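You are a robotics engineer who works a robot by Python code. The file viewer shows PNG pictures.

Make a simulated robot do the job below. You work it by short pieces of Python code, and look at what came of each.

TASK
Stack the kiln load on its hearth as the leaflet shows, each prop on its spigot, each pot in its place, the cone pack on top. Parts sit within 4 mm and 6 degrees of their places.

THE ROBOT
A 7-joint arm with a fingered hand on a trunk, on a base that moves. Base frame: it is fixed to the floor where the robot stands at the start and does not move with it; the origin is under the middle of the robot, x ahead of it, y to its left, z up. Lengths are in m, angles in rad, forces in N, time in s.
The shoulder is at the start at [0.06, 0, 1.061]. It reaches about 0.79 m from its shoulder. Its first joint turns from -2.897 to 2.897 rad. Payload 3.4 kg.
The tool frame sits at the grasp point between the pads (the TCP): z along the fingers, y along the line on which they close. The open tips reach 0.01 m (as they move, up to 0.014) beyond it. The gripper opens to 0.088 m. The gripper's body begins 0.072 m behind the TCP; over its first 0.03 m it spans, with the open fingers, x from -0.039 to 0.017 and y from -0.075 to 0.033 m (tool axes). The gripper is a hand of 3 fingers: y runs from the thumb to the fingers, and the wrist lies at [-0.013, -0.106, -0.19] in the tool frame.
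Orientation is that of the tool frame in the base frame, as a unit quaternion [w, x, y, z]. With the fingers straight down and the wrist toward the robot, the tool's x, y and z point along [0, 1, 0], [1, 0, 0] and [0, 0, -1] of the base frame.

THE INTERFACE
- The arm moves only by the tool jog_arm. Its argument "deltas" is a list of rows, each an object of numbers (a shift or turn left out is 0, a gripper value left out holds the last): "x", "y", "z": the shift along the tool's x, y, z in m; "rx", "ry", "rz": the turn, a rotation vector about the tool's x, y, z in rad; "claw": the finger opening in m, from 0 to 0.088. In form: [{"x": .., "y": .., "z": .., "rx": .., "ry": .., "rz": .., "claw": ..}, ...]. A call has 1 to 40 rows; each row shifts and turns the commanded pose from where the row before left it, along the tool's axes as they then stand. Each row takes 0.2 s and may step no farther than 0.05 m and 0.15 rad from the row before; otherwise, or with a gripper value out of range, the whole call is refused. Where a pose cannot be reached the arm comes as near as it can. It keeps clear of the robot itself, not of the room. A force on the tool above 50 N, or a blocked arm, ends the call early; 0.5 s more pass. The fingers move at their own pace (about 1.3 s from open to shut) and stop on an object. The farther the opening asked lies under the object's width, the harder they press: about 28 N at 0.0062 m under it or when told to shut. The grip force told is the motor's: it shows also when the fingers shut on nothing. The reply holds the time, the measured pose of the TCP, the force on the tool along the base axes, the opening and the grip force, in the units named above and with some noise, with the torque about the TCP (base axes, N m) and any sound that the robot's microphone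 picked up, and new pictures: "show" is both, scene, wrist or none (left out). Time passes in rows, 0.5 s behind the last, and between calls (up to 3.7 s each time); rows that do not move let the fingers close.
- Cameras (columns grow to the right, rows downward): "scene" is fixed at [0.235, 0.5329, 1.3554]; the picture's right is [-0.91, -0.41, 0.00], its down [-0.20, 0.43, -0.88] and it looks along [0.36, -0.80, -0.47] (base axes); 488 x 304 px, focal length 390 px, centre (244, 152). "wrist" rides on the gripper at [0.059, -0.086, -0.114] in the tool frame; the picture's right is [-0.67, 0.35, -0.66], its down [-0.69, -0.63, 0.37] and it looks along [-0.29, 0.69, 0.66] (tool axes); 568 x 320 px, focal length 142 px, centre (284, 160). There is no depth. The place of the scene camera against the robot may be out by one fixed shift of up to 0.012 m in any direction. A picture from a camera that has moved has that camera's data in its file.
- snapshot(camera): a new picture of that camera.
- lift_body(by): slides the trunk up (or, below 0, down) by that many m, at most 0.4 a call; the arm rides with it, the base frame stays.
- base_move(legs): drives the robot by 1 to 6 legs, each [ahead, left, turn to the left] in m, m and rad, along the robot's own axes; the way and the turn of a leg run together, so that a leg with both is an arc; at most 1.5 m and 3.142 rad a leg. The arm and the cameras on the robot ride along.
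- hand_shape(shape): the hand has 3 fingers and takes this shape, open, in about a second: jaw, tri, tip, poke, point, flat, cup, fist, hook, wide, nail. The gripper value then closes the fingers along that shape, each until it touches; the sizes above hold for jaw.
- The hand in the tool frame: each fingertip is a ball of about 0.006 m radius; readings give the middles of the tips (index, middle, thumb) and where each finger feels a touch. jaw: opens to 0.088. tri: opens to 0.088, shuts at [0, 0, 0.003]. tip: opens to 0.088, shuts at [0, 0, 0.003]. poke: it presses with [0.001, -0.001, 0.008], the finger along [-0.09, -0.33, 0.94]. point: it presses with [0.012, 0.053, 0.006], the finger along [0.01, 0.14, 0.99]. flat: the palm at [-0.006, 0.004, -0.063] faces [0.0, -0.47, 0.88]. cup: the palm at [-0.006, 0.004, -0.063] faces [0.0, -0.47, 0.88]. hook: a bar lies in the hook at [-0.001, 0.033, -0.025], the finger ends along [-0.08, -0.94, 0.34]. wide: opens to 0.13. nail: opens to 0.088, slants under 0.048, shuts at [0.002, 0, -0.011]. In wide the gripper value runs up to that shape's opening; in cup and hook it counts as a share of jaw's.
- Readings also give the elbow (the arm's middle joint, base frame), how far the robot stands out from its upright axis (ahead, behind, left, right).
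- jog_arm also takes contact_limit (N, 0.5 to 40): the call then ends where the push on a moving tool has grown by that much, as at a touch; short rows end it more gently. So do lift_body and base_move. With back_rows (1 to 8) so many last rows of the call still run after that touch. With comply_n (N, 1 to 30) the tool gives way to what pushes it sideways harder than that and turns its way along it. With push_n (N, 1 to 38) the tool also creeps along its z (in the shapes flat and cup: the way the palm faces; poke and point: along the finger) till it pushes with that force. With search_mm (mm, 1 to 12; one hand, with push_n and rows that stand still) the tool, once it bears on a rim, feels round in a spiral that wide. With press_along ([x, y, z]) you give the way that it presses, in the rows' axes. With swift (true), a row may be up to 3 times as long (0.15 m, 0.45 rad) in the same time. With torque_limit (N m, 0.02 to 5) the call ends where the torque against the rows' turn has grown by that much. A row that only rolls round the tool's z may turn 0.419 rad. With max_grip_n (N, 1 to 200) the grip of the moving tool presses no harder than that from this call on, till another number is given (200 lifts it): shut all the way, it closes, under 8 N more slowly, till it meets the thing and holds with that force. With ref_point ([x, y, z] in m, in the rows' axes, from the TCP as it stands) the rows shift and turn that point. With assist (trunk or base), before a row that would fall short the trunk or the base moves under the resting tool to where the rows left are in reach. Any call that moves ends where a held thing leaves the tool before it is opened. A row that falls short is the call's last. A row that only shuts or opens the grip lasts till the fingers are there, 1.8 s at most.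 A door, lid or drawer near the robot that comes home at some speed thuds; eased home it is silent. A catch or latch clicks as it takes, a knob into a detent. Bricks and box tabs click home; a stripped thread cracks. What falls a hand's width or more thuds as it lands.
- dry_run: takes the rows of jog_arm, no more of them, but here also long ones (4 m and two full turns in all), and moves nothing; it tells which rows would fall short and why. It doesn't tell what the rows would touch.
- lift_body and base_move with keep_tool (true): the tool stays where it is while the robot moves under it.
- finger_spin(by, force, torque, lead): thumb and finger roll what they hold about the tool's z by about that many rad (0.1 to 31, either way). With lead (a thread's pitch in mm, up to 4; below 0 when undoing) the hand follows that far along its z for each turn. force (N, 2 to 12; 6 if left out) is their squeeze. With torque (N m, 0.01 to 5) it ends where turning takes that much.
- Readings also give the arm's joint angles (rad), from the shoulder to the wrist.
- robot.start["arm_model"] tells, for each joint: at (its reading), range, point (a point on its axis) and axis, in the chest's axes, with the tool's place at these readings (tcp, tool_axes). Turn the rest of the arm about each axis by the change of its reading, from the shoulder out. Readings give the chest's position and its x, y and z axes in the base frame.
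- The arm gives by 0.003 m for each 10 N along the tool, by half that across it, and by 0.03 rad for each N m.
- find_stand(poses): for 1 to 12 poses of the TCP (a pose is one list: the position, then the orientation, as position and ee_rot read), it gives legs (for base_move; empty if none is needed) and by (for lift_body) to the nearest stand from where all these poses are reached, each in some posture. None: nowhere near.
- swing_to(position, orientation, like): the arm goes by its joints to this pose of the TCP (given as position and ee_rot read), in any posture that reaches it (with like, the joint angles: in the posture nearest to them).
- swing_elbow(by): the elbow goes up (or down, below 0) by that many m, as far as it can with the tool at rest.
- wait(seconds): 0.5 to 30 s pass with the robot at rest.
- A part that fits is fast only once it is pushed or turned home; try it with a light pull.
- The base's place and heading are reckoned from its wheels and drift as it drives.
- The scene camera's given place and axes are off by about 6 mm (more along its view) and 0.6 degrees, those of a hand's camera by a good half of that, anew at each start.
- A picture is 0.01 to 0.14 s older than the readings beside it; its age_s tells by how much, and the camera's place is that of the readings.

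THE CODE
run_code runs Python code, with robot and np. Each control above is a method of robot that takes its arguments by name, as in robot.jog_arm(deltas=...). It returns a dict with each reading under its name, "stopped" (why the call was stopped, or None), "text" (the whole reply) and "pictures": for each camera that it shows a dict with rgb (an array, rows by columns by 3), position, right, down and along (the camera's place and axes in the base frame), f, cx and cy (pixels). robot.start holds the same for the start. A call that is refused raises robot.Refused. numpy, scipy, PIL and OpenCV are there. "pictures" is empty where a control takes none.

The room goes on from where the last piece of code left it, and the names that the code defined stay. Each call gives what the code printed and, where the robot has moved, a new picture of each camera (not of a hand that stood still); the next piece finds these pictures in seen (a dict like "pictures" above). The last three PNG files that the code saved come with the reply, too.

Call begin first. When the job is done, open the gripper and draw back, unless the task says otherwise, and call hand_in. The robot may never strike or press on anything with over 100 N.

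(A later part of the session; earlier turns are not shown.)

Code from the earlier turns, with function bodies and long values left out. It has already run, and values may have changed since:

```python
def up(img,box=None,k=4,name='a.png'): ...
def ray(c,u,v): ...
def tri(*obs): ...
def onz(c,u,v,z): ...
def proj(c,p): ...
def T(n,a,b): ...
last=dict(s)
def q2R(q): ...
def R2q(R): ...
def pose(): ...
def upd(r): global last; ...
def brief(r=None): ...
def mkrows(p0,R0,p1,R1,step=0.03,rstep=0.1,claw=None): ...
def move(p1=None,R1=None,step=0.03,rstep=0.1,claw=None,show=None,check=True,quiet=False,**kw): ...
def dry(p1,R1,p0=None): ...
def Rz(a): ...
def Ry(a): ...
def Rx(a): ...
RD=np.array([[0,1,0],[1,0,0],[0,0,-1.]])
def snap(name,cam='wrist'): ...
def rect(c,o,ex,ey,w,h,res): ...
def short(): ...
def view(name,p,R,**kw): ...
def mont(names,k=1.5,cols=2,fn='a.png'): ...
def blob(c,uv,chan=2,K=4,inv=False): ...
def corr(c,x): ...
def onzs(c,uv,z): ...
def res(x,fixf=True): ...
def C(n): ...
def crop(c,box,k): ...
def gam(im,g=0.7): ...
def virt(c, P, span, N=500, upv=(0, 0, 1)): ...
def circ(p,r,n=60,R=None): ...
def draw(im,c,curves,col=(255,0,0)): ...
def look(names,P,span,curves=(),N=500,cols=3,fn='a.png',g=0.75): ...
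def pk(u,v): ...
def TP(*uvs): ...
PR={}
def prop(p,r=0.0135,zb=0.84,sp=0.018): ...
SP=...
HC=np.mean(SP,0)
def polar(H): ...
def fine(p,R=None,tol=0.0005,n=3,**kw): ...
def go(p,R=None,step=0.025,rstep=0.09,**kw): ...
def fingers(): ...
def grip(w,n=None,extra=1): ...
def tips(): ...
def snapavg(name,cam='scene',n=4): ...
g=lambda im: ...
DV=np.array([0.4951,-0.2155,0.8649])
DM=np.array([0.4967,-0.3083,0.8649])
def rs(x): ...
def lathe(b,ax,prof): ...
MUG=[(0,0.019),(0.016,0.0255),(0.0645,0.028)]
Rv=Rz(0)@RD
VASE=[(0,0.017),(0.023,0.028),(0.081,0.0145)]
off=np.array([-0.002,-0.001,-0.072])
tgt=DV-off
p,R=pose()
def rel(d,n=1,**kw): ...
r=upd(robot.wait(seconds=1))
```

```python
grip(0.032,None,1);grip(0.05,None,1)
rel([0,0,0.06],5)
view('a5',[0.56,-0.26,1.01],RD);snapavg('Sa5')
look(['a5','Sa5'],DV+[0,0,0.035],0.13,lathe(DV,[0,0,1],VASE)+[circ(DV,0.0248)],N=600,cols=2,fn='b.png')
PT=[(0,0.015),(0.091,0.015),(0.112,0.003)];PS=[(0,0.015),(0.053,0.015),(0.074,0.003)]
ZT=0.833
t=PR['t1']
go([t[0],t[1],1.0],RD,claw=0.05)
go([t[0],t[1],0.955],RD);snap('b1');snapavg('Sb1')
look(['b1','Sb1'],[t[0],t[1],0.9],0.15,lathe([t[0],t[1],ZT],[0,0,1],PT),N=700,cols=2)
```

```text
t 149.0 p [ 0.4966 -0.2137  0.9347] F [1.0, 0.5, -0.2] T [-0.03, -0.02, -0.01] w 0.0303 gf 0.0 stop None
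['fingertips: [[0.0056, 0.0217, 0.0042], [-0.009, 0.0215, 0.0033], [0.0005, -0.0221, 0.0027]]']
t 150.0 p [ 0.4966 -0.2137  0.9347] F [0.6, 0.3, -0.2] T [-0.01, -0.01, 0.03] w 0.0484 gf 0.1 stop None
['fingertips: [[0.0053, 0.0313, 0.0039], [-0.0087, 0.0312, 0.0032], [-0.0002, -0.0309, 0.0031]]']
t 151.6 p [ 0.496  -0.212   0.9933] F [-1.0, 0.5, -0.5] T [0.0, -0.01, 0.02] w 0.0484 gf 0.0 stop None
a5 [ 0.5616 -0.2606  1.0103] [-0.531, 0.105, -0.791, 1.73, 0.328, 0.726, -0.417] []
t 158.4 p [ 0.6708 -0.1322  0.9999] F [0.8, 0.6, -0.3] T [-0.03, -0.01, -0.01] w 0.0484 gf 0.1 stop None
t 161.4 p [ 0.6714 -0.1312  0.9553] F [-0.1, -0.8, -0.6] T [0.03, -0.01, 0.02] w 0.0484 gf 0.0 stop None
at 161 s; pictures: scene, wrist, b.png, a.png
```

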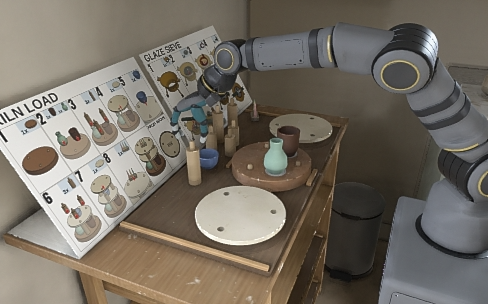

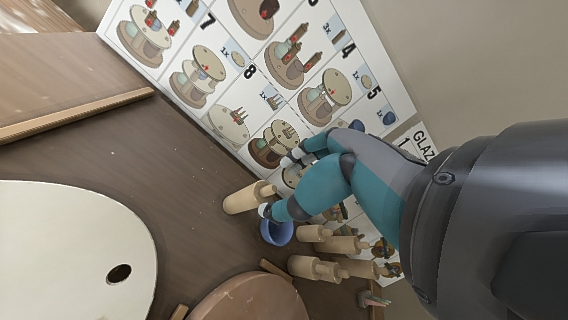

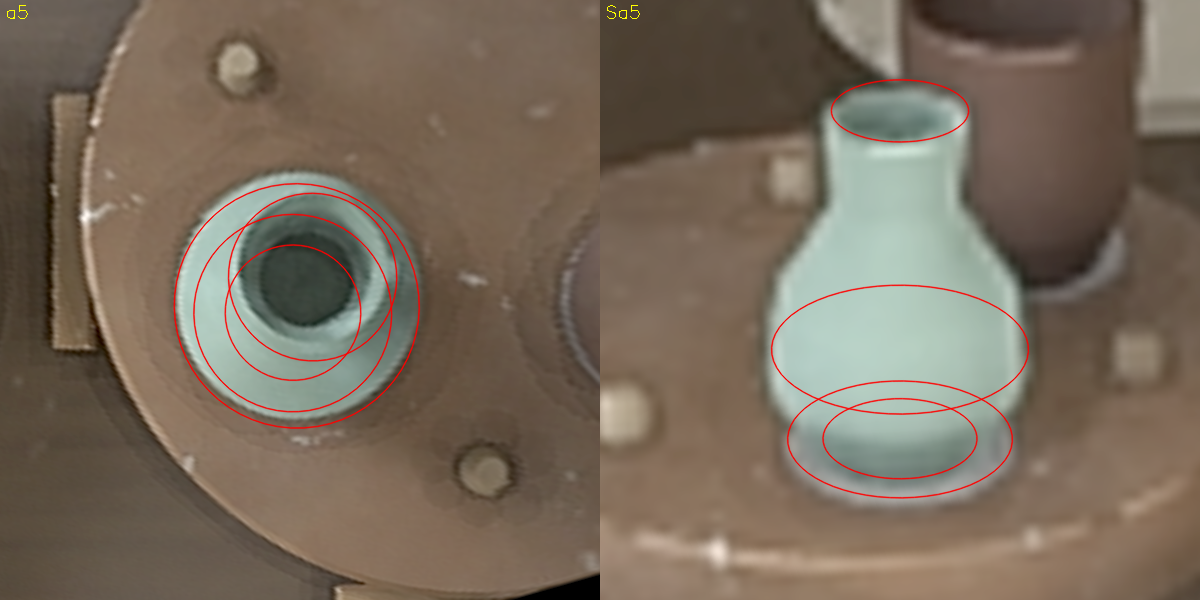

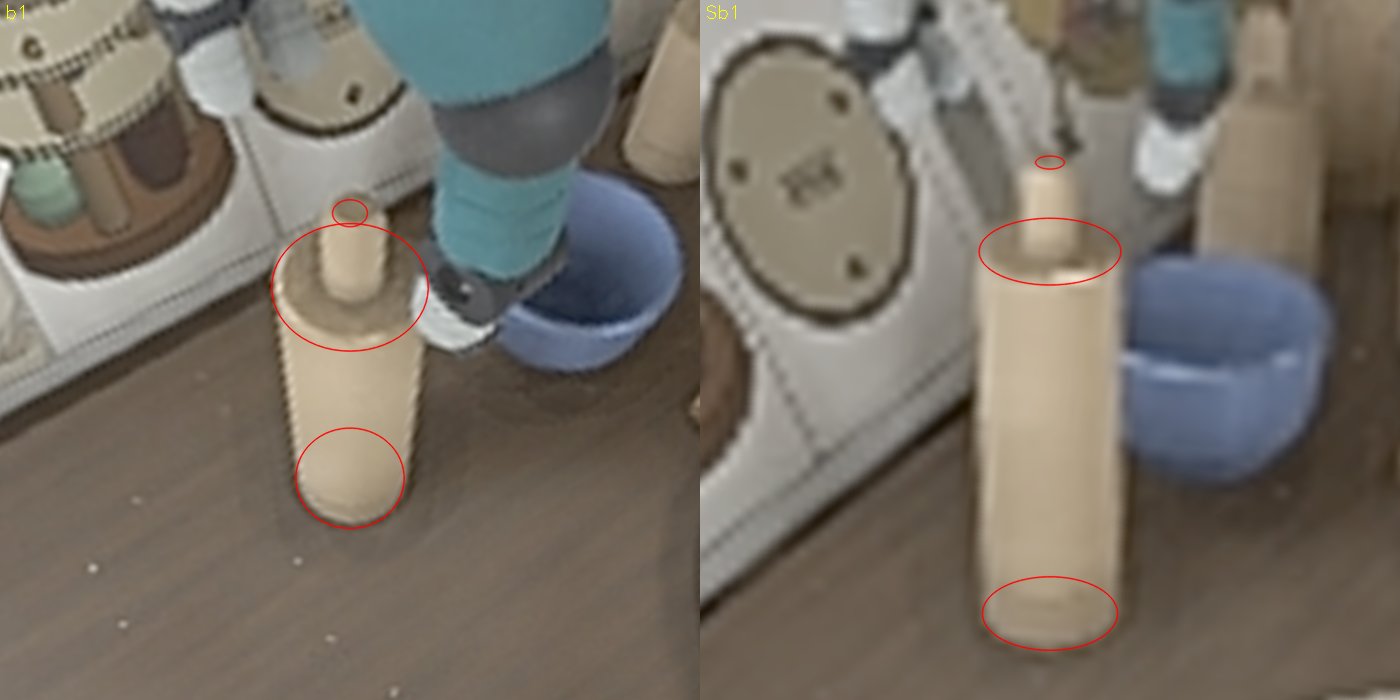

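```python
r=move([t[0]+0.001,t[1]+0.0005,0.910],RD,step=0.008,contact_limit=5)
r=grip(0.0,14,3)
snap('b2')
rel([0,0,0.03],4);tips()
rel([0,0,0.10],6);tips()
r=upd(robot.wait(seconds=1));print(r['mean force'])
snap('b3');snapavg('Sb3');p,R=pose()
look(['b3','Sb3'],p-[0,0,0.025],0.15,lathe(p-[0.001,0.001,0.077],[0,0,1],PT),N=700,cols=2)
look(['a5'],HC,0.2,[circ([*q[:2],0.875],0.004) for q in SP]+[circ([*q[:2],0.865],0.006) for q in SP]+lathe(DV,[0,0,1],VASE)[1:]+lathe(DM,[0,0,1],MUG)[2:],N=900,cols=1,fn='b.png')
```

```text
t 163.8 p [ 0.6733 -0.1312  0.9104] F [-0.8, 0.6, 0.4] T [0.03, -0.04, 0.0] w 0.0484 gf 0.1 stop None
t 166.0 p [ 0.6732 -0.1312  0.9099] F [-0.1, -0.4, 0.2] T [0.02, -0.02, 0.01] w 0.0213 gf 13.5 stop None
['fingertips: [[0.0047, 0.0145, 0.003], [-0.0088, 0.0163, 0.0035], [-0.0001, -0.0192, 0.0022]]', 'touch: [[0.0038, 0.0121, 0.0024], [-0.0074, 0.0127, 0.003], [-0.0001, -0.0159, 0.0024]]']
t 167.3 p [ 0.6736 -0.1329  0.9404] F [0.2, 0.1, -1.5] T [0.04, 0.0, -0.02] w 0.021 gf 14.6 stop None
tips [[0.0048, 0.0162, 0.0039], [-0.0088, 0.0163, 0.0035], [-0.0001, -0.0192, 0.0022]] touch [[0.0042, 0.013, 0.0038], [-0.0081, 0.013, 0.0024], [0.0003, -0.016, 0.0027]]
t 169.1 p [ 0.6734 -0.1331  1.0403] F [-0.5, -0.1, -2.0] T [-0.04, 0.02, -0.01] w 0.0205 gf 13.6 stop None
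tips [[0.0048, 0.0162, 0.0039], [-0.0088, 0.0163, 0.0035], [-0.0001, -0.0192, 0.0022]] touch [[0.0039, 0.0132, 0.0033], [-0.0069, 0.0128, 0.0029], [0.0, -0.0164, 0.0022]]
[0.11, -0.31, -1.36]
at 170 s; pictures: scene, wrist, a.png, b.png
```

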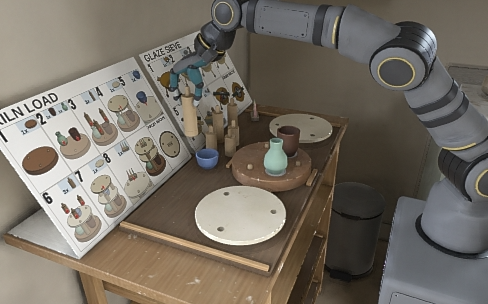

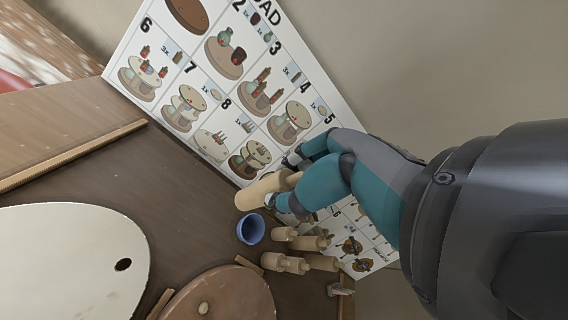

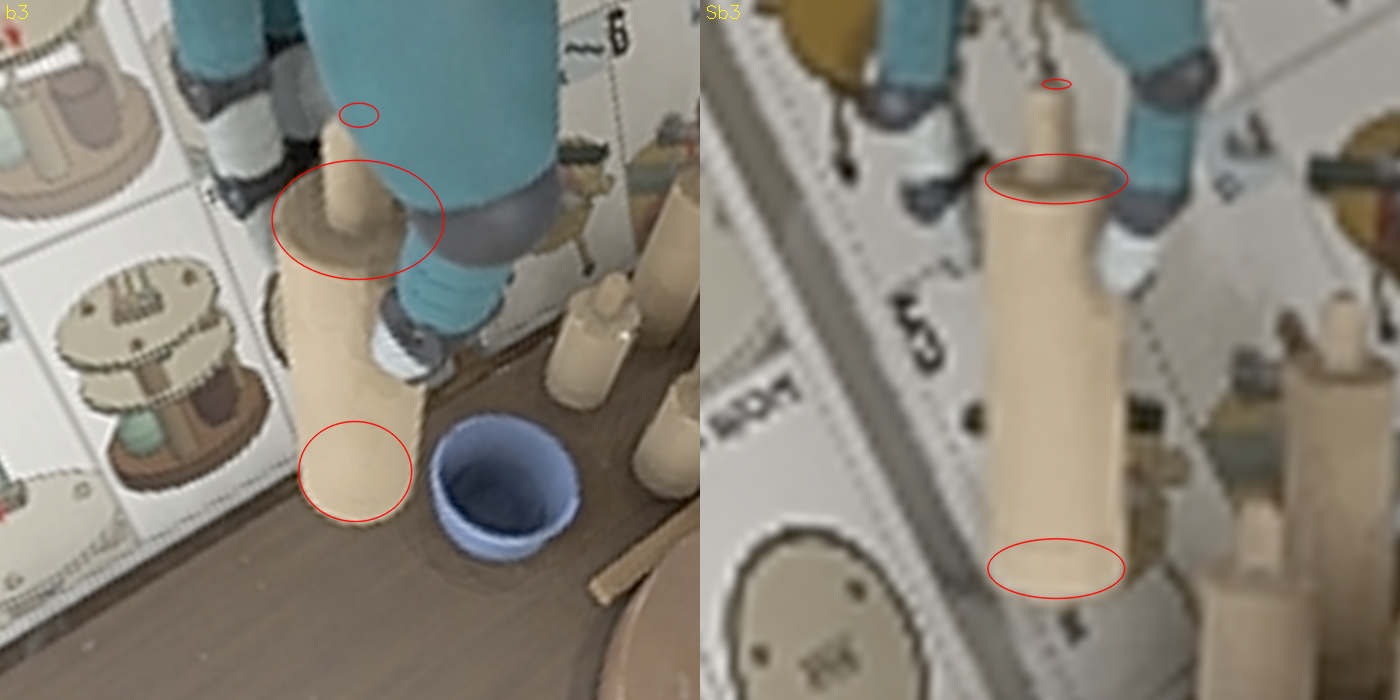

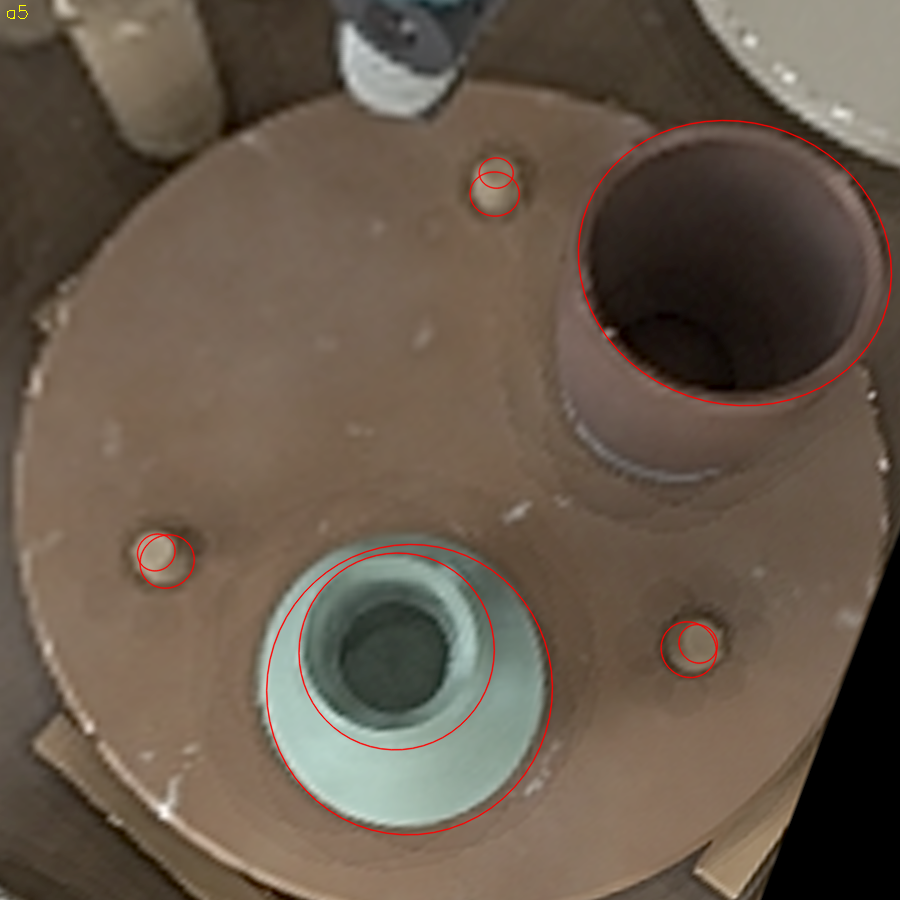

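```python
bt=RD.T@np.array([-0.001,-0.0015,-0.078])
R1=Rz(-28)@RD
S=np.array([*SP[0][:2],0.865]);tgt=S-R1@bt
go([tgt[0],tgt[1],1.04],R1,step=0.02)
move(tgt+[0,0,0.017],R1,step=0.012);tips();print(last['joint angles'],last['position']-tgt)
snap('b4');snapavg('Sb4');p,R=pose()
def spig(q,z0=0.865,h=0.010): return [circ([*q[:2],z0+h],0.004),circ([*q[:2],z0],0.006)]
look(['b4','Sb4'],S+[0,0,0.04],0.14,lathe(p+R@bt,[0,0,1],PT)+sum([spig(q) for q in SP],[]),N=700,cols=2)
```

```text
t 173.9 p [ 0.5574 -0.2014  1.0397] F [-0.3, -0.1, -1.9] T [-0.01, 0.0, 0.0] w 0.0204 gf 13.8 stop None
['touch: [[0.005, 0.0124, 0.0041], [-0.008, 0.0131, 0.0031], [0.0002, -0.0161, 0.002]]']
t 175.9 p [ 0.5563 -0.2015  0.9612] F [-0.3, -0.1, -1.7] T [0.02, 0.0, -0.01] w 0.0202 gf 13.8 stop None
tips [[0.006, 0.0156, 0.0033], [-0.0088, 0.0163, 0.0035], [-0.0001, -0.021, 0.0031]] touch [[0.0049, 0.012, 0.0032], [-0.0079, 0.0128, 0.0035], [0.0001, -0.016, 0.0029]]
[-1.15, 0.208, -1.152, 1.866, -0.216, 0.637, 0.686] [-0.0009 -0.0004  0.0182]
at 176 s; pictures: scene, wrist, a.png
```

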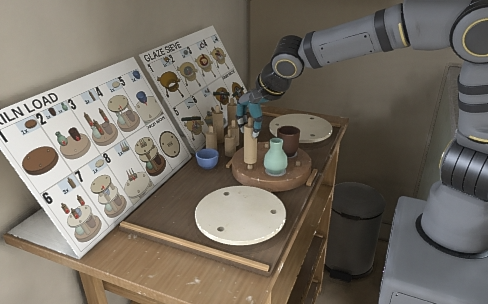

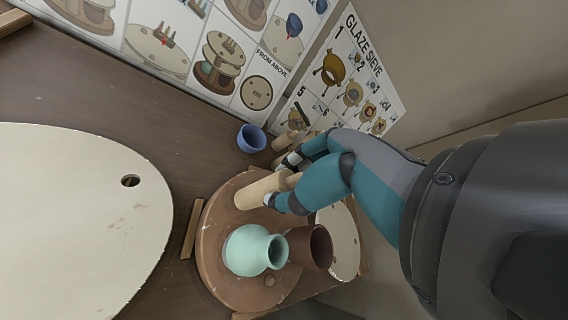

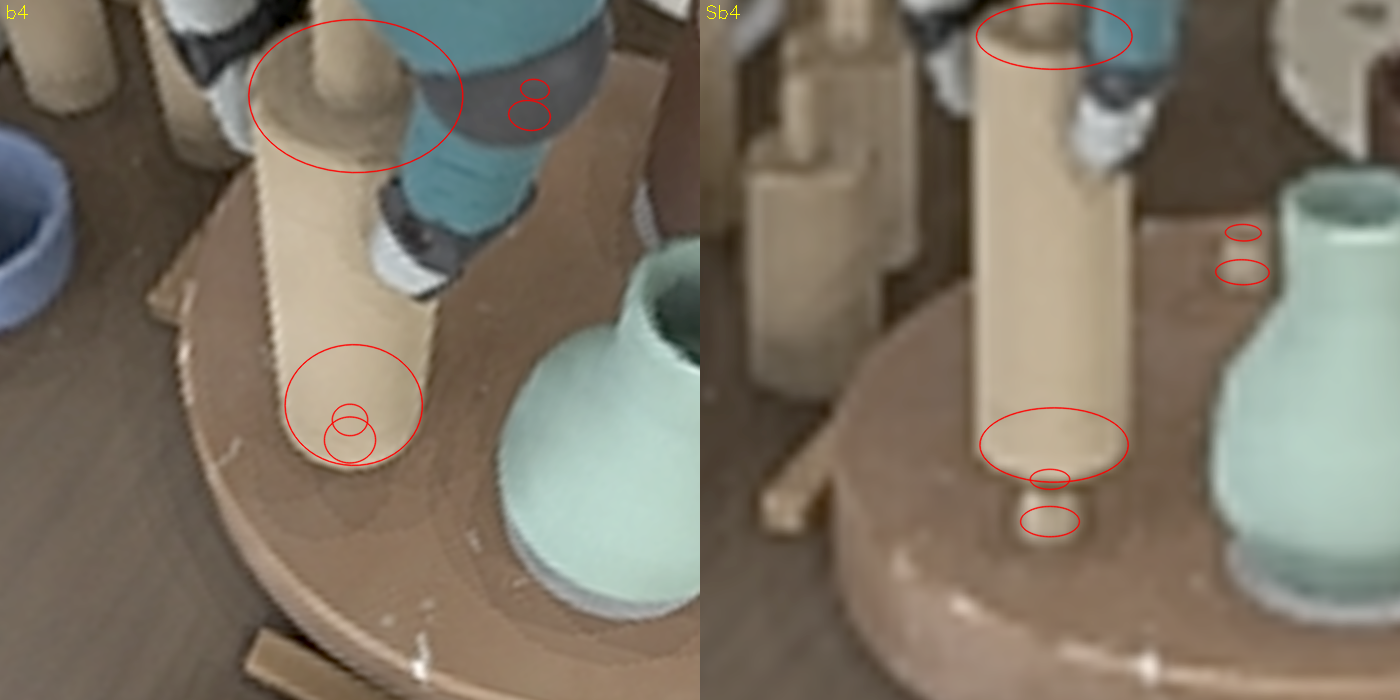

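```python
rel([0.0006,0.0003,-0.004])
r=rel([0,0,-0.020],10,contact_limit=4);tips()
r=upd(robot.wait(seconds=1));print(r.get('mean force'),r['position'])
snap('b5');snapavg('Sb5');p,R=pose()
look(['b5','Sb5'],S+[0,0,0.04],0.14,lathe(S,[0,0,1],PT),N=700,cols=2)
```

```text
t 176.4 p [ 0.5587 -0.1995  0.958 ] F [-0.2, 0.7, -1.4] T [0.01, 0.0, -0.02] w 0.0202 gf 14.1 stop None
t 179.1 p [ 0.5565 -0.1991  0.9405] F [0.9, -0.3, -0.6] T [-0.02, -0.03, 0.0] w 0.0207 gf 14.1 stop stopped in row 10: the force on the tool changed by as much as was asked; the commanded pose now lies on the row's line, as far along as the tool got
tips [[0.006, 0.0156, 0.0033], [-0.0088, 0.0163, 0.0035], [-0.0001, -0.021, 0.0031]] touch [[0.0057, 0.012, 0.0026], [-0.008, 0.0125, 0.0041], [0.0002, -0.0167, 0.0023]]
[0.51, -0.77, -0.37] [0.5566, -0.199, 0.9405]
at 180 s; pictures: scene, wrist, a.png
```

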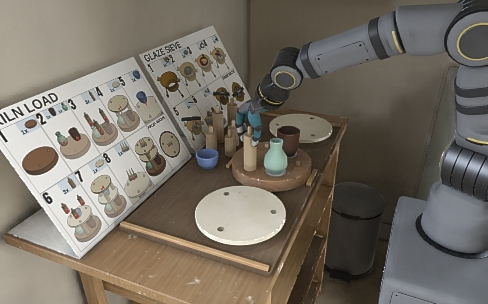

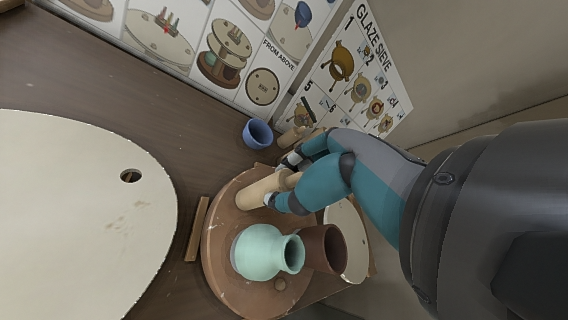

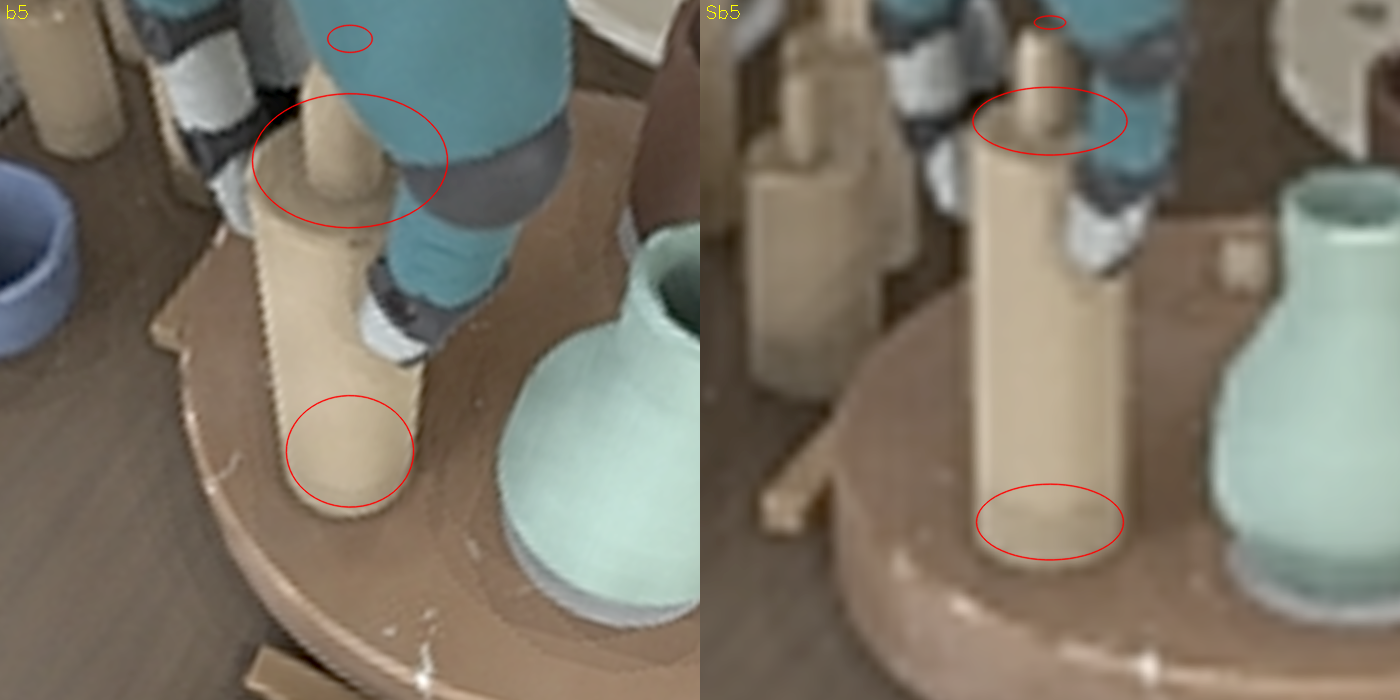

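```python
grip(0.032,None,1);grip(0.046,None,1)
rel([0,0,0.08],6)
t=PR['t3'];Rp=Rz(-20)@RD
go([t[0],t[1],1.02],Rp,claw=0.05)
move([t[0],t[1],0.957],Rp,step=0.015);snap('c1');snapavg('Sc1');print(last['joint angles'])
look(['c1','Sc1'],[t[0],t[1],0.9],0.15,lathe([t[0],t[1],ZT],[0,0,1],PT),N=600,cols=2)
```

```text
t 181.8 p [ 0.5564 -0.1989  0.9408] F [0.5, -0.4, 0.5] T [0.0, -0.01, -0.02] w 0.03 gf 0.1 stop None
['fingertips: [[0.0043, 0.022, 0.0035], [-0.0105, 0.0213, 0.0024], [0.0005, -0.023, 0.0029]]']
t 182.8 p [ 0.5564 -0.1989  0.9408] F [0.9, -0.2, 0.0] T [0.03, -0.01, -0.01] w 0.044 gf 0.0 stop None
['fingertips: [[0.005, 0.0291, 0.0043], [-0.0099, 0.0287, 0.004], [-0.0002, -0.0301, 0.0028]]']
t 184.6 p [ 0.5586 -0.199   1.0203] F [-0.7, -0.2, 0.3] T [-0.01, 0.02, 0.01] w 0.0441 gf 0.1 stop None
t 187.4 p [ 0.6987 -0.4066  1.019 ] F [-0.5, 0.9, 0.4] T [0.0, 0.0, -0.01] w 0.0497 gf 0.0 stop None
['out of reach, approached as far as the arm can: row 11 (row 11: the arm is stretched; short by 0.012 m and 0.0 rad)']
Traceback (most recent call last):
  File "code34", line 5, in <module>
    go([t[0],t[1],1.02],Rp,claw=0.05)
    ~~^^^^^^^^^^^^^^^^^^^^^^^^^^^^^^^
  File "code19", line 11, in go
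    brief();print(sh);raise RuntimeError('stopped')
                      ^^^^^^^^^^^^^^^^^^^^^^^^^^^^^
RuntimeError: stopped
at 187 s; pictures: scene, wrist
```

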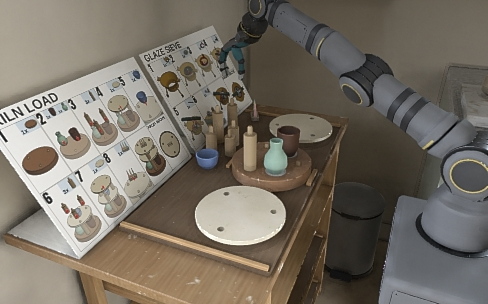

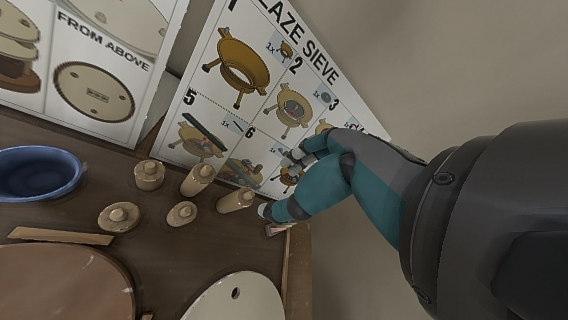

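```python
move([0.67,-0.40,1.02],Rp)
upd(robot.lift_body(by=0.06));brief()
move([t[0]-0.02,t[1]+0.007,1.02],Rp)
go([t[0],t[1],0.99],Rp)
move([t[0],t[1],0.957],Rp,step=0.015);snap('c1');snapavg('Sc1');print(last['joint angles'])
look(['c1','Sc1'],[t[0],t[1],0.9],0.15,lathe([t[0],t[1],ZT],[0,0,1],PT),N=600,cols=2)
```

```text
t 188.4 p [ 0.6686 -0.3983  1.0182] F [0.4, 0.7, -0.1] T [-0.01, 0.01, 0.01] w 0.0497 gf 0.1 stop None
t 189.7 p [ 0.6697 -0.3987  1.0781] F [-0.7, 1.5, -0.7] T [0.0, 0.02, 0.0] w 0.0497 gf 0.0 stop None
t 190.8 p [ 0.6841 -0.4068  1.0217] F [0.4, -0.1, -0.6] T [0.01, 0.01, -0.01] w 0.0497 gf 0.0 stop None
t 194.1 p [ 0.7041 -0.4156  0.9906] F [0.5, -0.3, 0.2] T [0.01, 0.0, 0.0] w 0.0497 gf 0.0 stop None
t 195.3 p [ 0.7059 -0.4129  0.9571] F [0.5, 0.6, -0.6] T [-0.02, 0.01, 0.02] w 0.0497 gf 0.1 stop None
[0.094, 0.976, -0.611, 0.866, 0.668, 0.787, -0.279]
at 195 s; pictures: scene, wrist, a.png
```

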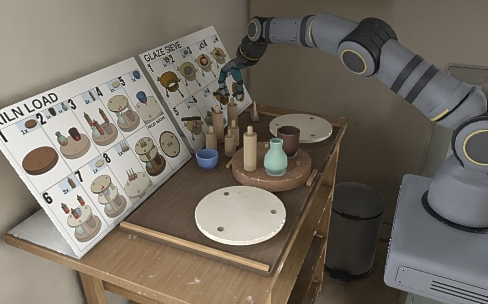

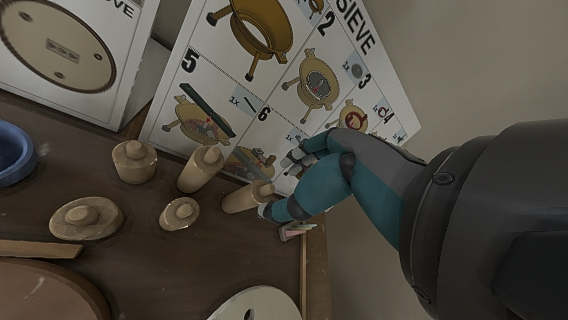

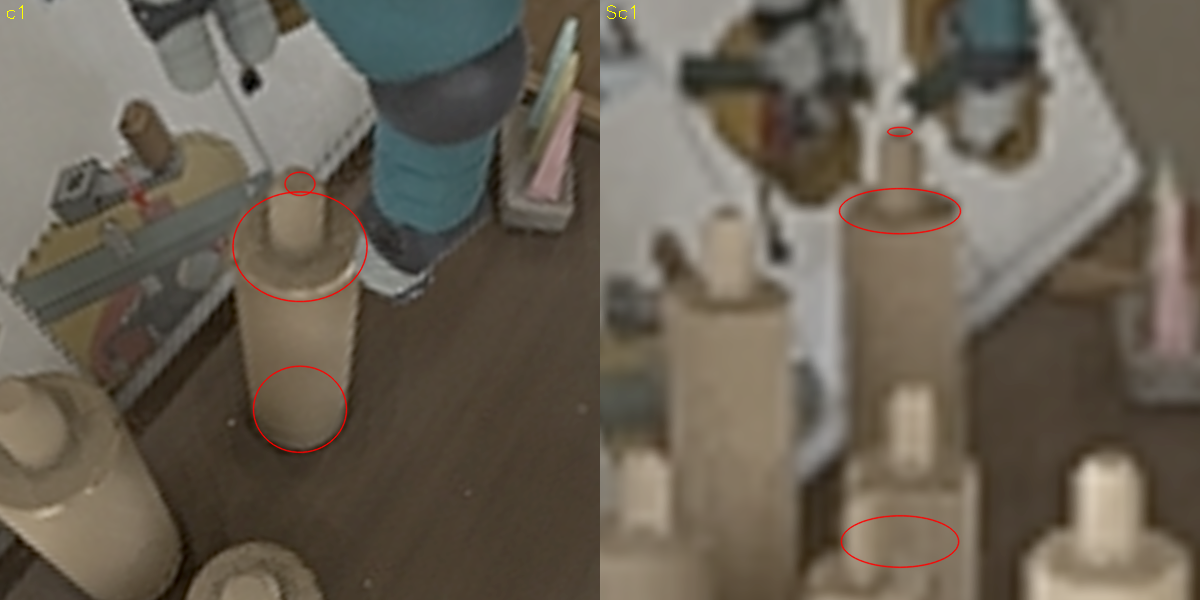

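```python
g=np.array([t[0]+0.001,t[1],0.911])+Rp@np.array([0.001,0.001,0])
r=move(g,Rp,step=0.008,contact_limit=5)
r=grip(0.0,14,3)
zg=last['position'][2]
rel([0,0,0.03],4);tips()
rel([0,0,0.07],5);print(short())
rel([-0.03,0.0,0.035],3);tips();print(short())
snap('c3');snapavg('Sc3');p,R=pose()
bt=np.array([-0.0015,-0.001,zg-ZT])
look(['c3','Sc3'],p-[0,0,0.025],0.15,lathe(p+R@bt,[0,0,1],PT),N=700,cols=2)
```

```text
t 197.7 p [ 0.7075 -0.4143  0.9111] F [0.0, 1.3, -0.2] T [0.04, 0.01, -0.01] w 0.0497 gf 0.1 stop None
t 199.6 p [ 0.7076 -0.4141  0.911 ] F [-0.1, 0.2, 0.4] T [-0.01, -0.04, 0.0] w 0.02 gf 9.8 stop None
['fingertips: [[0.0061, 0.0155, 0.0046], [-0.0098, 0.0144, 0.0034], [-0.0004, -0.0204, 0.0032]]', 'touch: [[0.0043, 0.0119, 0.0045], [-0.0079, 0.0102, 0.0026], [-0.0016, -0.0167, 0.003]]']
t 200.9 p [ 0.7077 -0.4153  0.9417] F [0.3, -0.1, -2.8] T [0.0, 0.03, 0.02] w 0.0201 gf 14.4 stop None
tips [[0.0061, 0.0155, 0.0046], [-0.0086, 0.0152, 0.0031], [0.0002, -0.0199, 0.003]] touch [[0.0043, 0.0122, 0.0036], [-0.0071, 0.0122, 0.0032], [-0.0014, -0.017, 0.0034]]
t 202.5 p [ 0.7088 -0.4147  1.0109] F [0.0, -0.3, -2.1] T [-0.02, -0.03, -0.05] w 0.0199 gf 13.7 stop None
['touch: [[0.0044, 0.012, 0.0042], [-0.0073, 0.0127, 0.003], [0.0003, -0.0171, 0.0032]]']
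t 203.7 p [ 0.6788 -0.4157  1.0452] F [0.1, 0.4, -1.3] T [0.0, -0.01, 0.01] w 0.0192 gf 13.9 stop None
tips [[0.0061, 0.0155, 0.0046], [-0.0086, 0.0152, 0.0031], [0.0002, -0.0199, 0.003]] touch [[0.0041, 0.0125, 0.004], [-0.0066, 0.0121, 0.0035], [0.0005, -0.0172, 0.0027]]
['touch: [[0.0041, 0.0125, 0.004], [-0.0066, 0.0121, 0.0035], [0.0005, -0.0172, 0.0027]]']
at 204 s; pictures: scene, wrist, a.png
```

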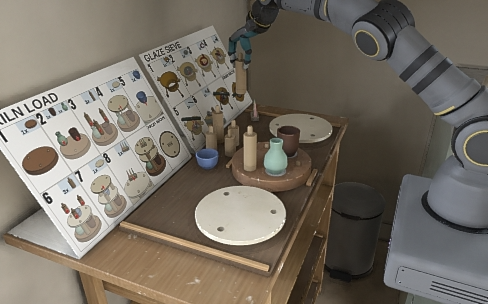

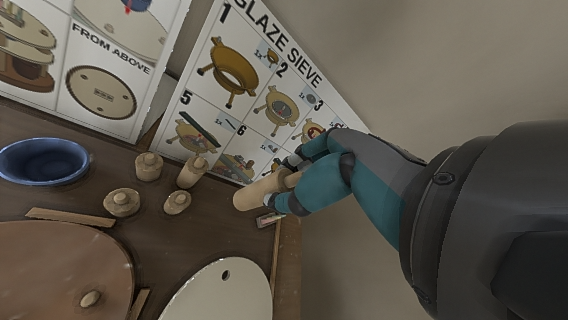

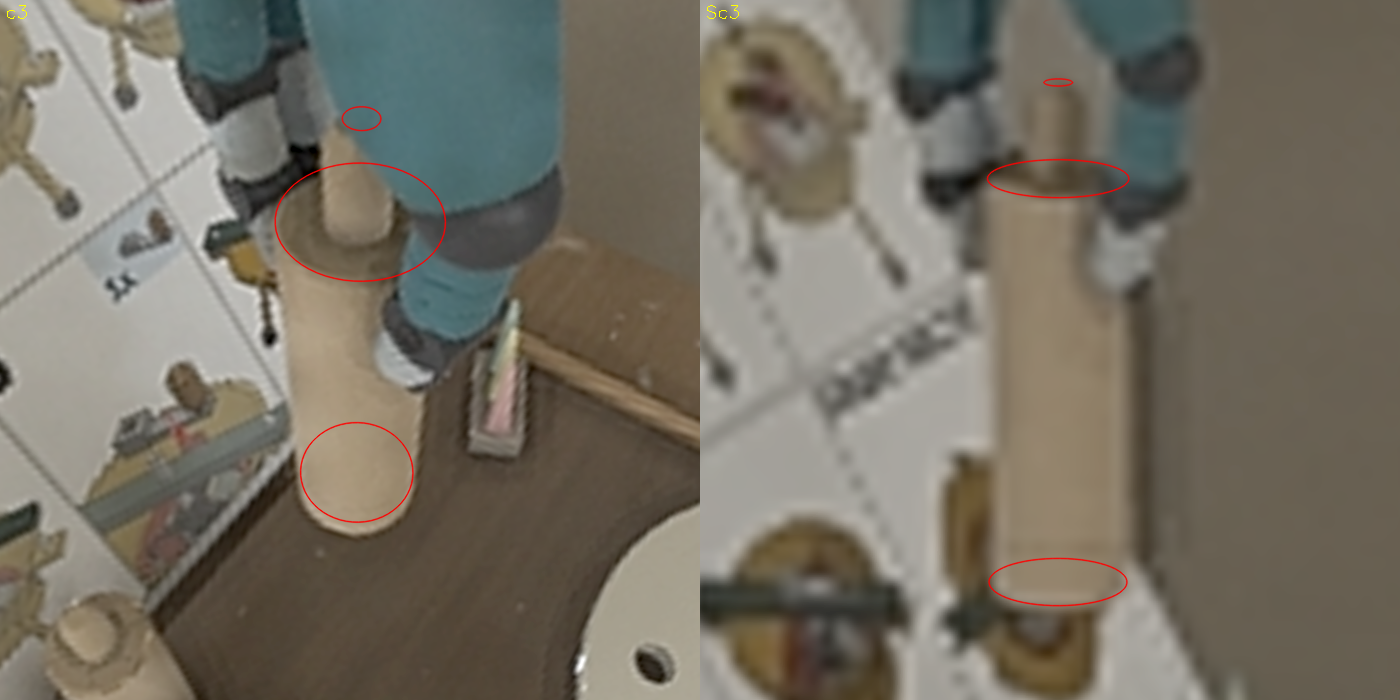

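```python
bt=np.array([-0.0005,-0.003,0.0785])
R1=Rz(22)@RD
S=np.array([*SP[1][:2],0.865]);tgt=S-R1@bt
go([tgt[0],tgt[1],1.04],R1,step=0.02)
move(tgt+[0,0,0.016],R1,step=0.012);tips();print(last['joint angles'],last['position']-tgt)
snap('c4');snapavg('Sc4');p,R=pose()
look(['c4','Sc4'],S+[0,0,0.04],0.14,lathe(p+R@bt,[0,0,1],PT)+sum([spig(q) for q in SP],[]),N=700,cols=2)
```

```text
t 207.9 p [ 0.5609 -0.3176  1.0391] F [-0.6, 0.8, -0.5] T [0.01, -0.02, -0.03] w 0.0181 gf 13.7 stop None
['touch: [[0.0039, 0.0118, 0.0039], [-0.0069, 0.0123, 0.0031], [-0.0001, -0.0158, 0.003]]']
t 210.0 p [ 0.5604 -0.3175  0.9595] F [0.6, -0.8, -1.4] T [0.01, -0.01, 0.03] w 0.0181 gf 13.9 stop None
tips [[0.0061, 0.0155, 0.0046], [-0.01, 0.0151, 0.0024], [0.0002, -0.0199, 0.003]] touch [[0.0038, 0.0116, 0.0038], [-0.0083, 0.0105, 0.0035], [-0.0004, -0.0165, 0.0027]]
[0.141, 0.361, -0.351, 1.754, 0.888, 0.784, -1.398] [-0.0007 -0.0002  0.016 ]
at 210 s; pictures: scene, wrist, a.png
```

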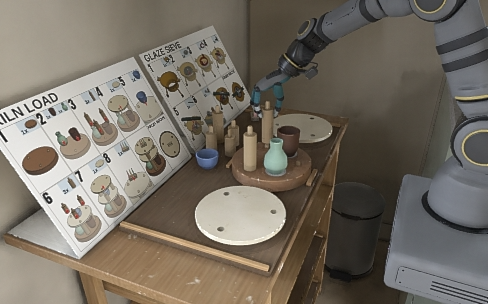

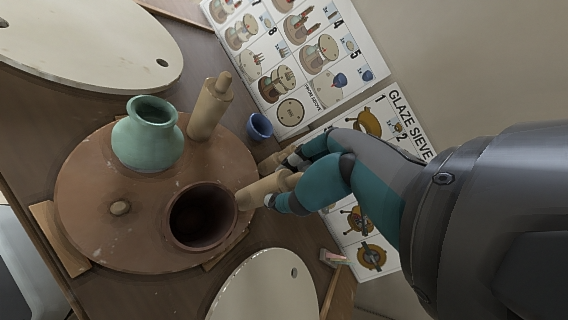

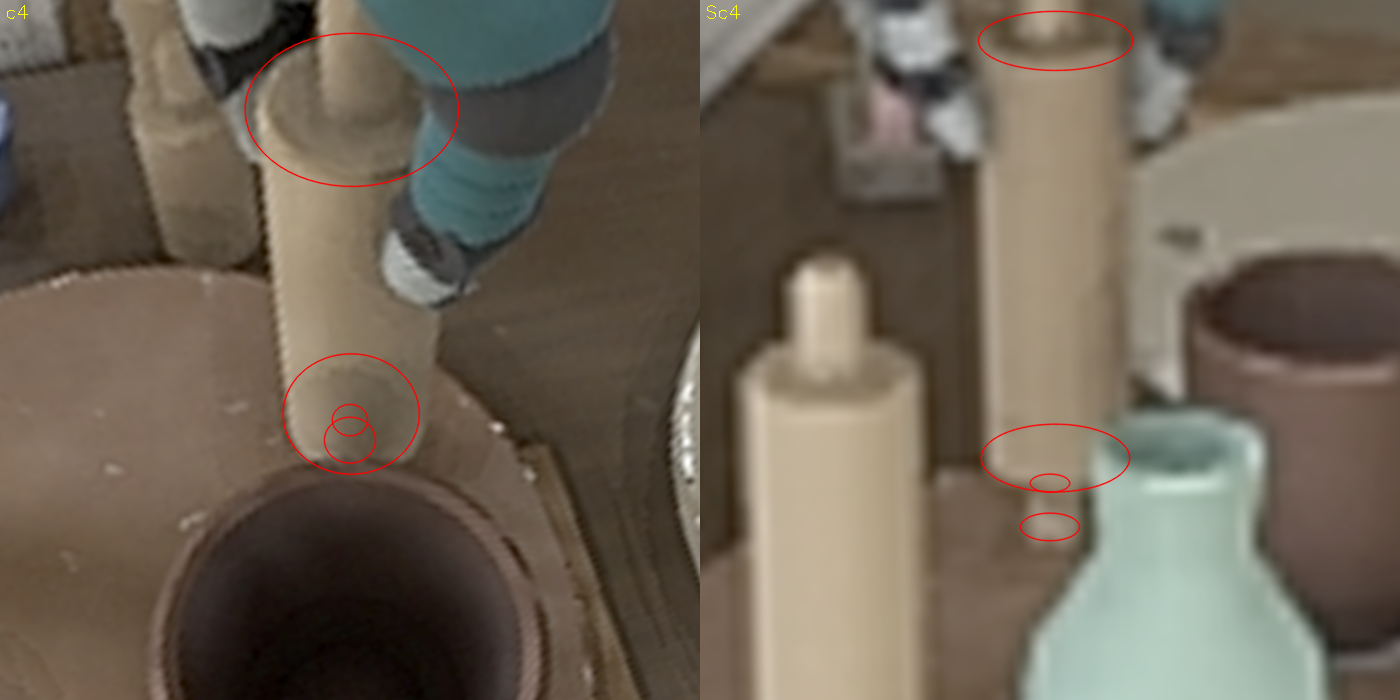

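```python
rel([0.0008,0.0008,-0.003])
r=rel([0,0,-0.020],10,contact_limit=4);tips()
r=upd(robot.wait(seconds=1));print(r.get('mean force'),r['position'])
snap('c5');snapavg('Sc5');p,R=pose()
look(['c5','Sc5'],S+[0,0,0.05],0.15,lathe(S,[0,0,1],PT),N=600,cols=2)
```

```text
t 210.8 p [ 0.5612 -0.3171  0.9562] F [0.4, 0.6, -1.4] T [0.02, 0.03, 0.01] w 0.0185 gf 13.5 stop None
t 213.5 p [ 0.5608 -0.3163  0.9408] F [0.4, -0.5, 0.5] T [0.02, 0.0, 0.0] w 0.0183 gf 13.6 stop stopped in row 10: the force on the tool changed by as much as was asked; the commanded pose now lies on the row's line, as far along as the tool got
tips [[0.0061, 0.0155, 0.0046], [-0.0104, 0.0137, 0.0033], [-0.0002, -0.0217, 0.0026]] touch [[0.004, 0.0114, 0.0039], [-0.0083, 0.0105, 0.0024], [-0.0007, -0.0174, 0.0022]]
[-0.13, -0.34, -0.1] [0.5611, -0.3168, 0.9408]
at 215 s; pictures: scene, wrist, a.png
```

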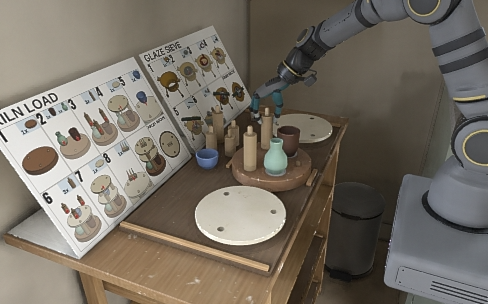

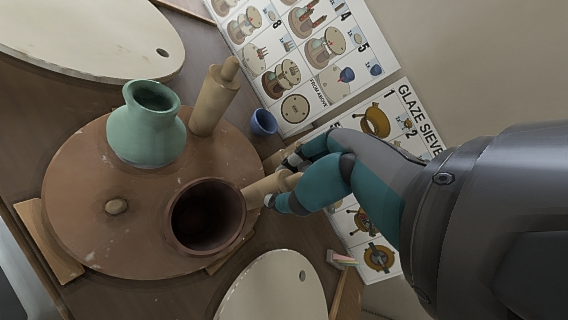

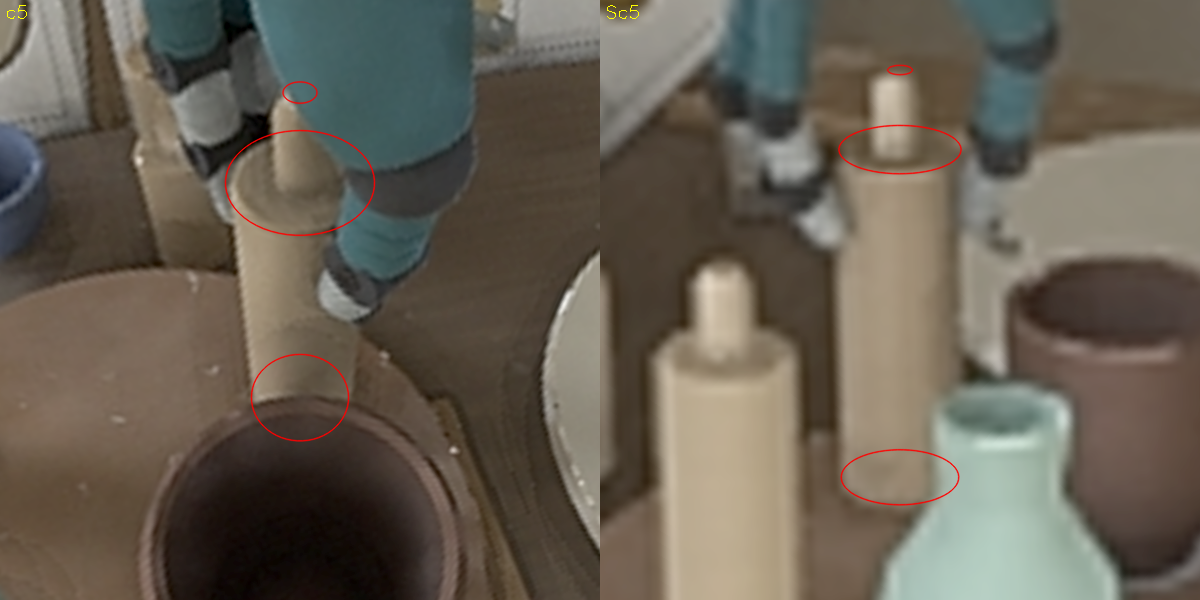

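```python
grip(0.031,None,1);grip(0.044,None,1)
rel([0,0,0.085],6)
t=PR['t2'];Rp=Rz(-30)@RD
move([t[0]-0.03,t[1],1.02],Rp,claw=0.048,step=0.025)
go([t[0],t[1],0.99],Rp)
move([t[0],t[1],0.957],Rp,step=0.015);snap('d1');snapavg('Sd1');print(last['joint angles'])
look(['d1','Sd1'],[t[0],t[1],0.9],0.15,lathe([t[0],t[1],ZT],[0,0,1],PT),N=600,cols=2)
```

```text
t 215.9 p [ 0.5608 -0.3167  0.9404] F [0.4, -0.4, 0.6] T [-0.02, 0.0, 0.02] w 0.0291 gf 0.0 stop None
['fingertips: [[0.0059, 0.0215, 0.0028], [-0.0102, 0.0209, 0.0048], [-0.0002, -0.0231, 0.0026]]']
t 216.9 p [ 0.5609 -0.3166  0.9404] F [-0.5, 0.5, -0.6] T [0.04, -0.01, -0.03] w 0.0428 gf 0.1 stop None
['fingertips: [[0.0048, 0.028, 0.0027], [-0.01, 0.0276, 0.0029], [0.0001, -0.0284, 0.0017]]']
t 218.7 p [ 0.5609 -0.3162  1.0256] F [0.3, 0.5, -0.1] T [0.03, -0.03, -0.02] w 0.0428 gf 0.1 stop None
t 221.5 p [ 0.6882 -0.3493  1.0209] F [0.6, -0.2, 1.3] T [0.02, -0.02, 0.0] w 0.0459 gf 0.1 stop None
t 224.8 p [ 0.7173 -0.3475  0.9894] F [0.3, -0.1, 0.3] T [-0.03, 0.0, -0.03] w 0.0459 gf 0.0 stop None
t 226.1 p [ 0.718  -0.347   0.9567] F [0.7, 0.1, -0.4] T [0.02, 0.0, 0.01] w 0.0459 gf 0.1 stop None
[-0.131, 0.958, -0.712, 0.942, 0.494, 0.761, 0.129]
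at 226 s; pictures: scene, wrist, a.png
```

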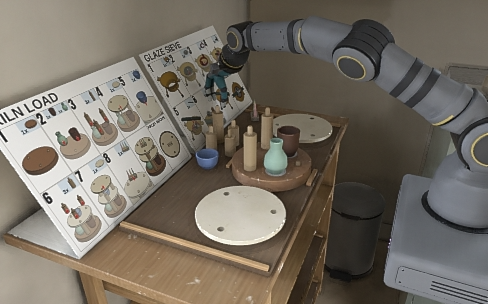

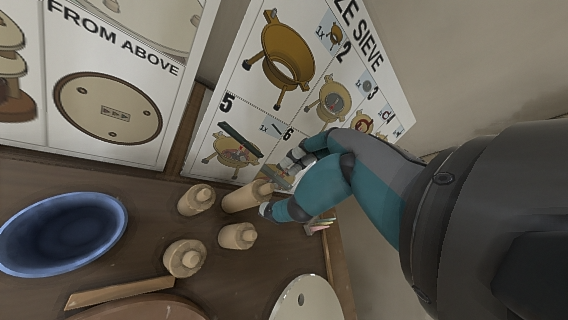

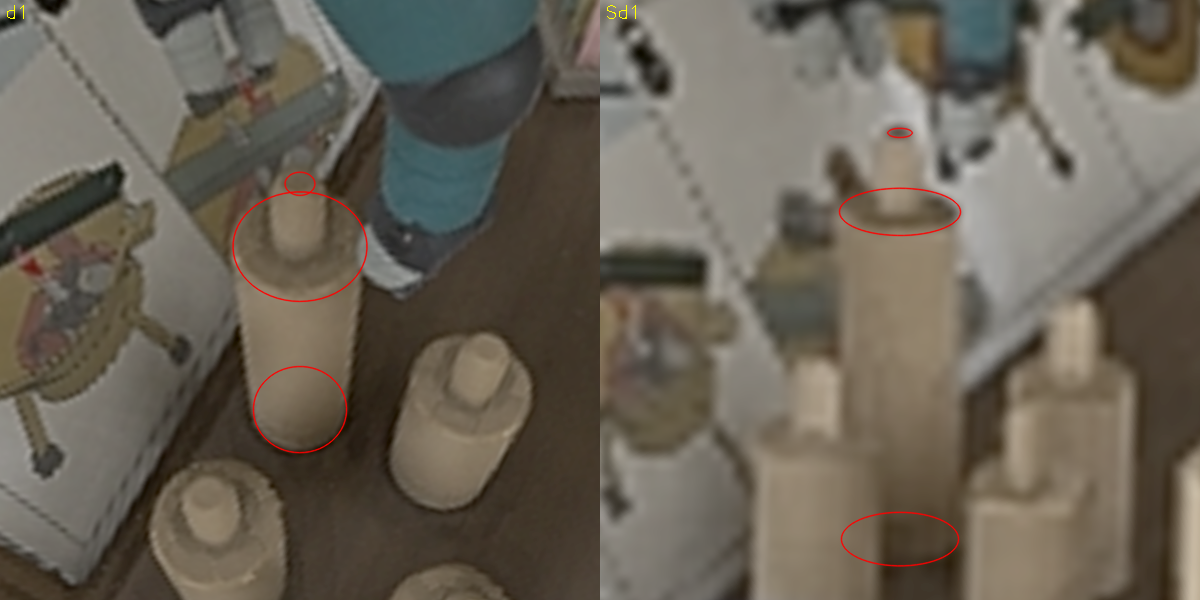

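```python
g=np.array([t[0]+0.0005,t[1],0.911])+Rp@np.array([0.0005,0.001,0])
r=move(g,Rp,step=0.008,contact_limit=5)
r=grip(0.0,14,4)
zg=last['position'][2]
rel([0,0,0.03],4);tips()
rel([0,0,0.07],5)
move([0.645,-0.33,1.09],Rz(-15)@RD,step=0.015);tips();print(short())
move([0.52,-0.28,1.09],Rz(-5)@RD,step=0.02)
upd(robot.lift_body(by=-0.12,keep_tool=True));brief();print(last['joint angles'],last['chest position'])
snap('d3');snapavg('Sd3');p,R=pose()
bt=np.array([-0.001,-0.002,zg-ZT])
look(['d3','Sd3'],p-[0,0,0.025],0.15,lathe(p+R@bt,[0,0,1],PT),N=700,cols=2)
```

```text
t 228.4 p [ 0.7178 -0.3496  0.9111] F [0.7, 0.8, 0.1] T [-0.01, 0.0, 0.0] w 0.0459 gf 0.0 stop None
t 230.4 p [ 0.7185 -0.3492  0.9099] F [0.0, -0.4, -0.3] T [0.02, 0.02, 0.0] w 0.0243 gf 10.0 stop None
['fingertips: [[0.0041, 0.0174, 0.0024], [-0.01, 0.0135, 0.0035], [0.0003, -0.02, 0.002]]', 'touch: [[0.0054, 0.0129, 0.0026], [-0.0058, 0.01, 0.0023], [0.0009, -0.0164, 0.0013]]']
t 232.0 p [ 0.7163 -0.3496  0.9404] F [0.6, -0.1, -1.4] T [-0.02, 0.02, -0.03] w 0.0225 gf 14.0 stop None
tips [[0.0044, 0.0164, 0.0027], [-0.0102, 0.0134, 0.0026], [0.0003, -0.02, 0.002]] touch [[0.0039, 0.0138, 0.0028], [-0.0072, 0.0101, 0.003], [0.0001, -0.0161, 0.0018]]
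t 233.6 p [ 0.7202 -0.3493  1.0124] F [0.4, -0.2, -1.4] T [0.01, -0.02, 0.0] w 0.0223 gf 14.4 stop None
t 235.8 p [ 0.6451 -0.3296  1.0892] F [-0.3, -0.1, -1.2] T [0.01, 0.0, 0.0] w 0.0221 gf 14.1 stop None
tips [[0.0049, 0.0163, 0.0028], [-0.0103, 0.0136, 0.0021], [-0.0015, -0.0183, 0.0017]] touch [[0.005, 0.0129, 0.0024], [-0.0079, 0.01, 0.0024], [-0.0025, -0.0153, 0.0019]]
['touch: [[0.005, 0.0129, 0.0024], [-0.0079, 0.01, 0.0024], [-0.0025, -0.0153, 0.0019]]']
t 237.8 p [ 0.5181 -0.2816  1.092 ] F [0.2, 0.1, -2.3] T [0.0, 0.0, 0.0] w 0.0224 gf 14.2 stop None
  off target by [-0.0019 -0.0016  0.002 ] 0.008
t 240.4 p [ 0.5176 -0.282   1.0921] F [-0.3, 0.0, -1.6] T [0.0, 0.01, 0.01] w 0.0224 gf 14.0 stop None
[-0.555, -0.031, -0.805, 1.379, 0.089, 1.155, -0.187] [0.0392, -0.1969, 0.9213]
at 240 s; pictures: scene, wrist, a.png
```

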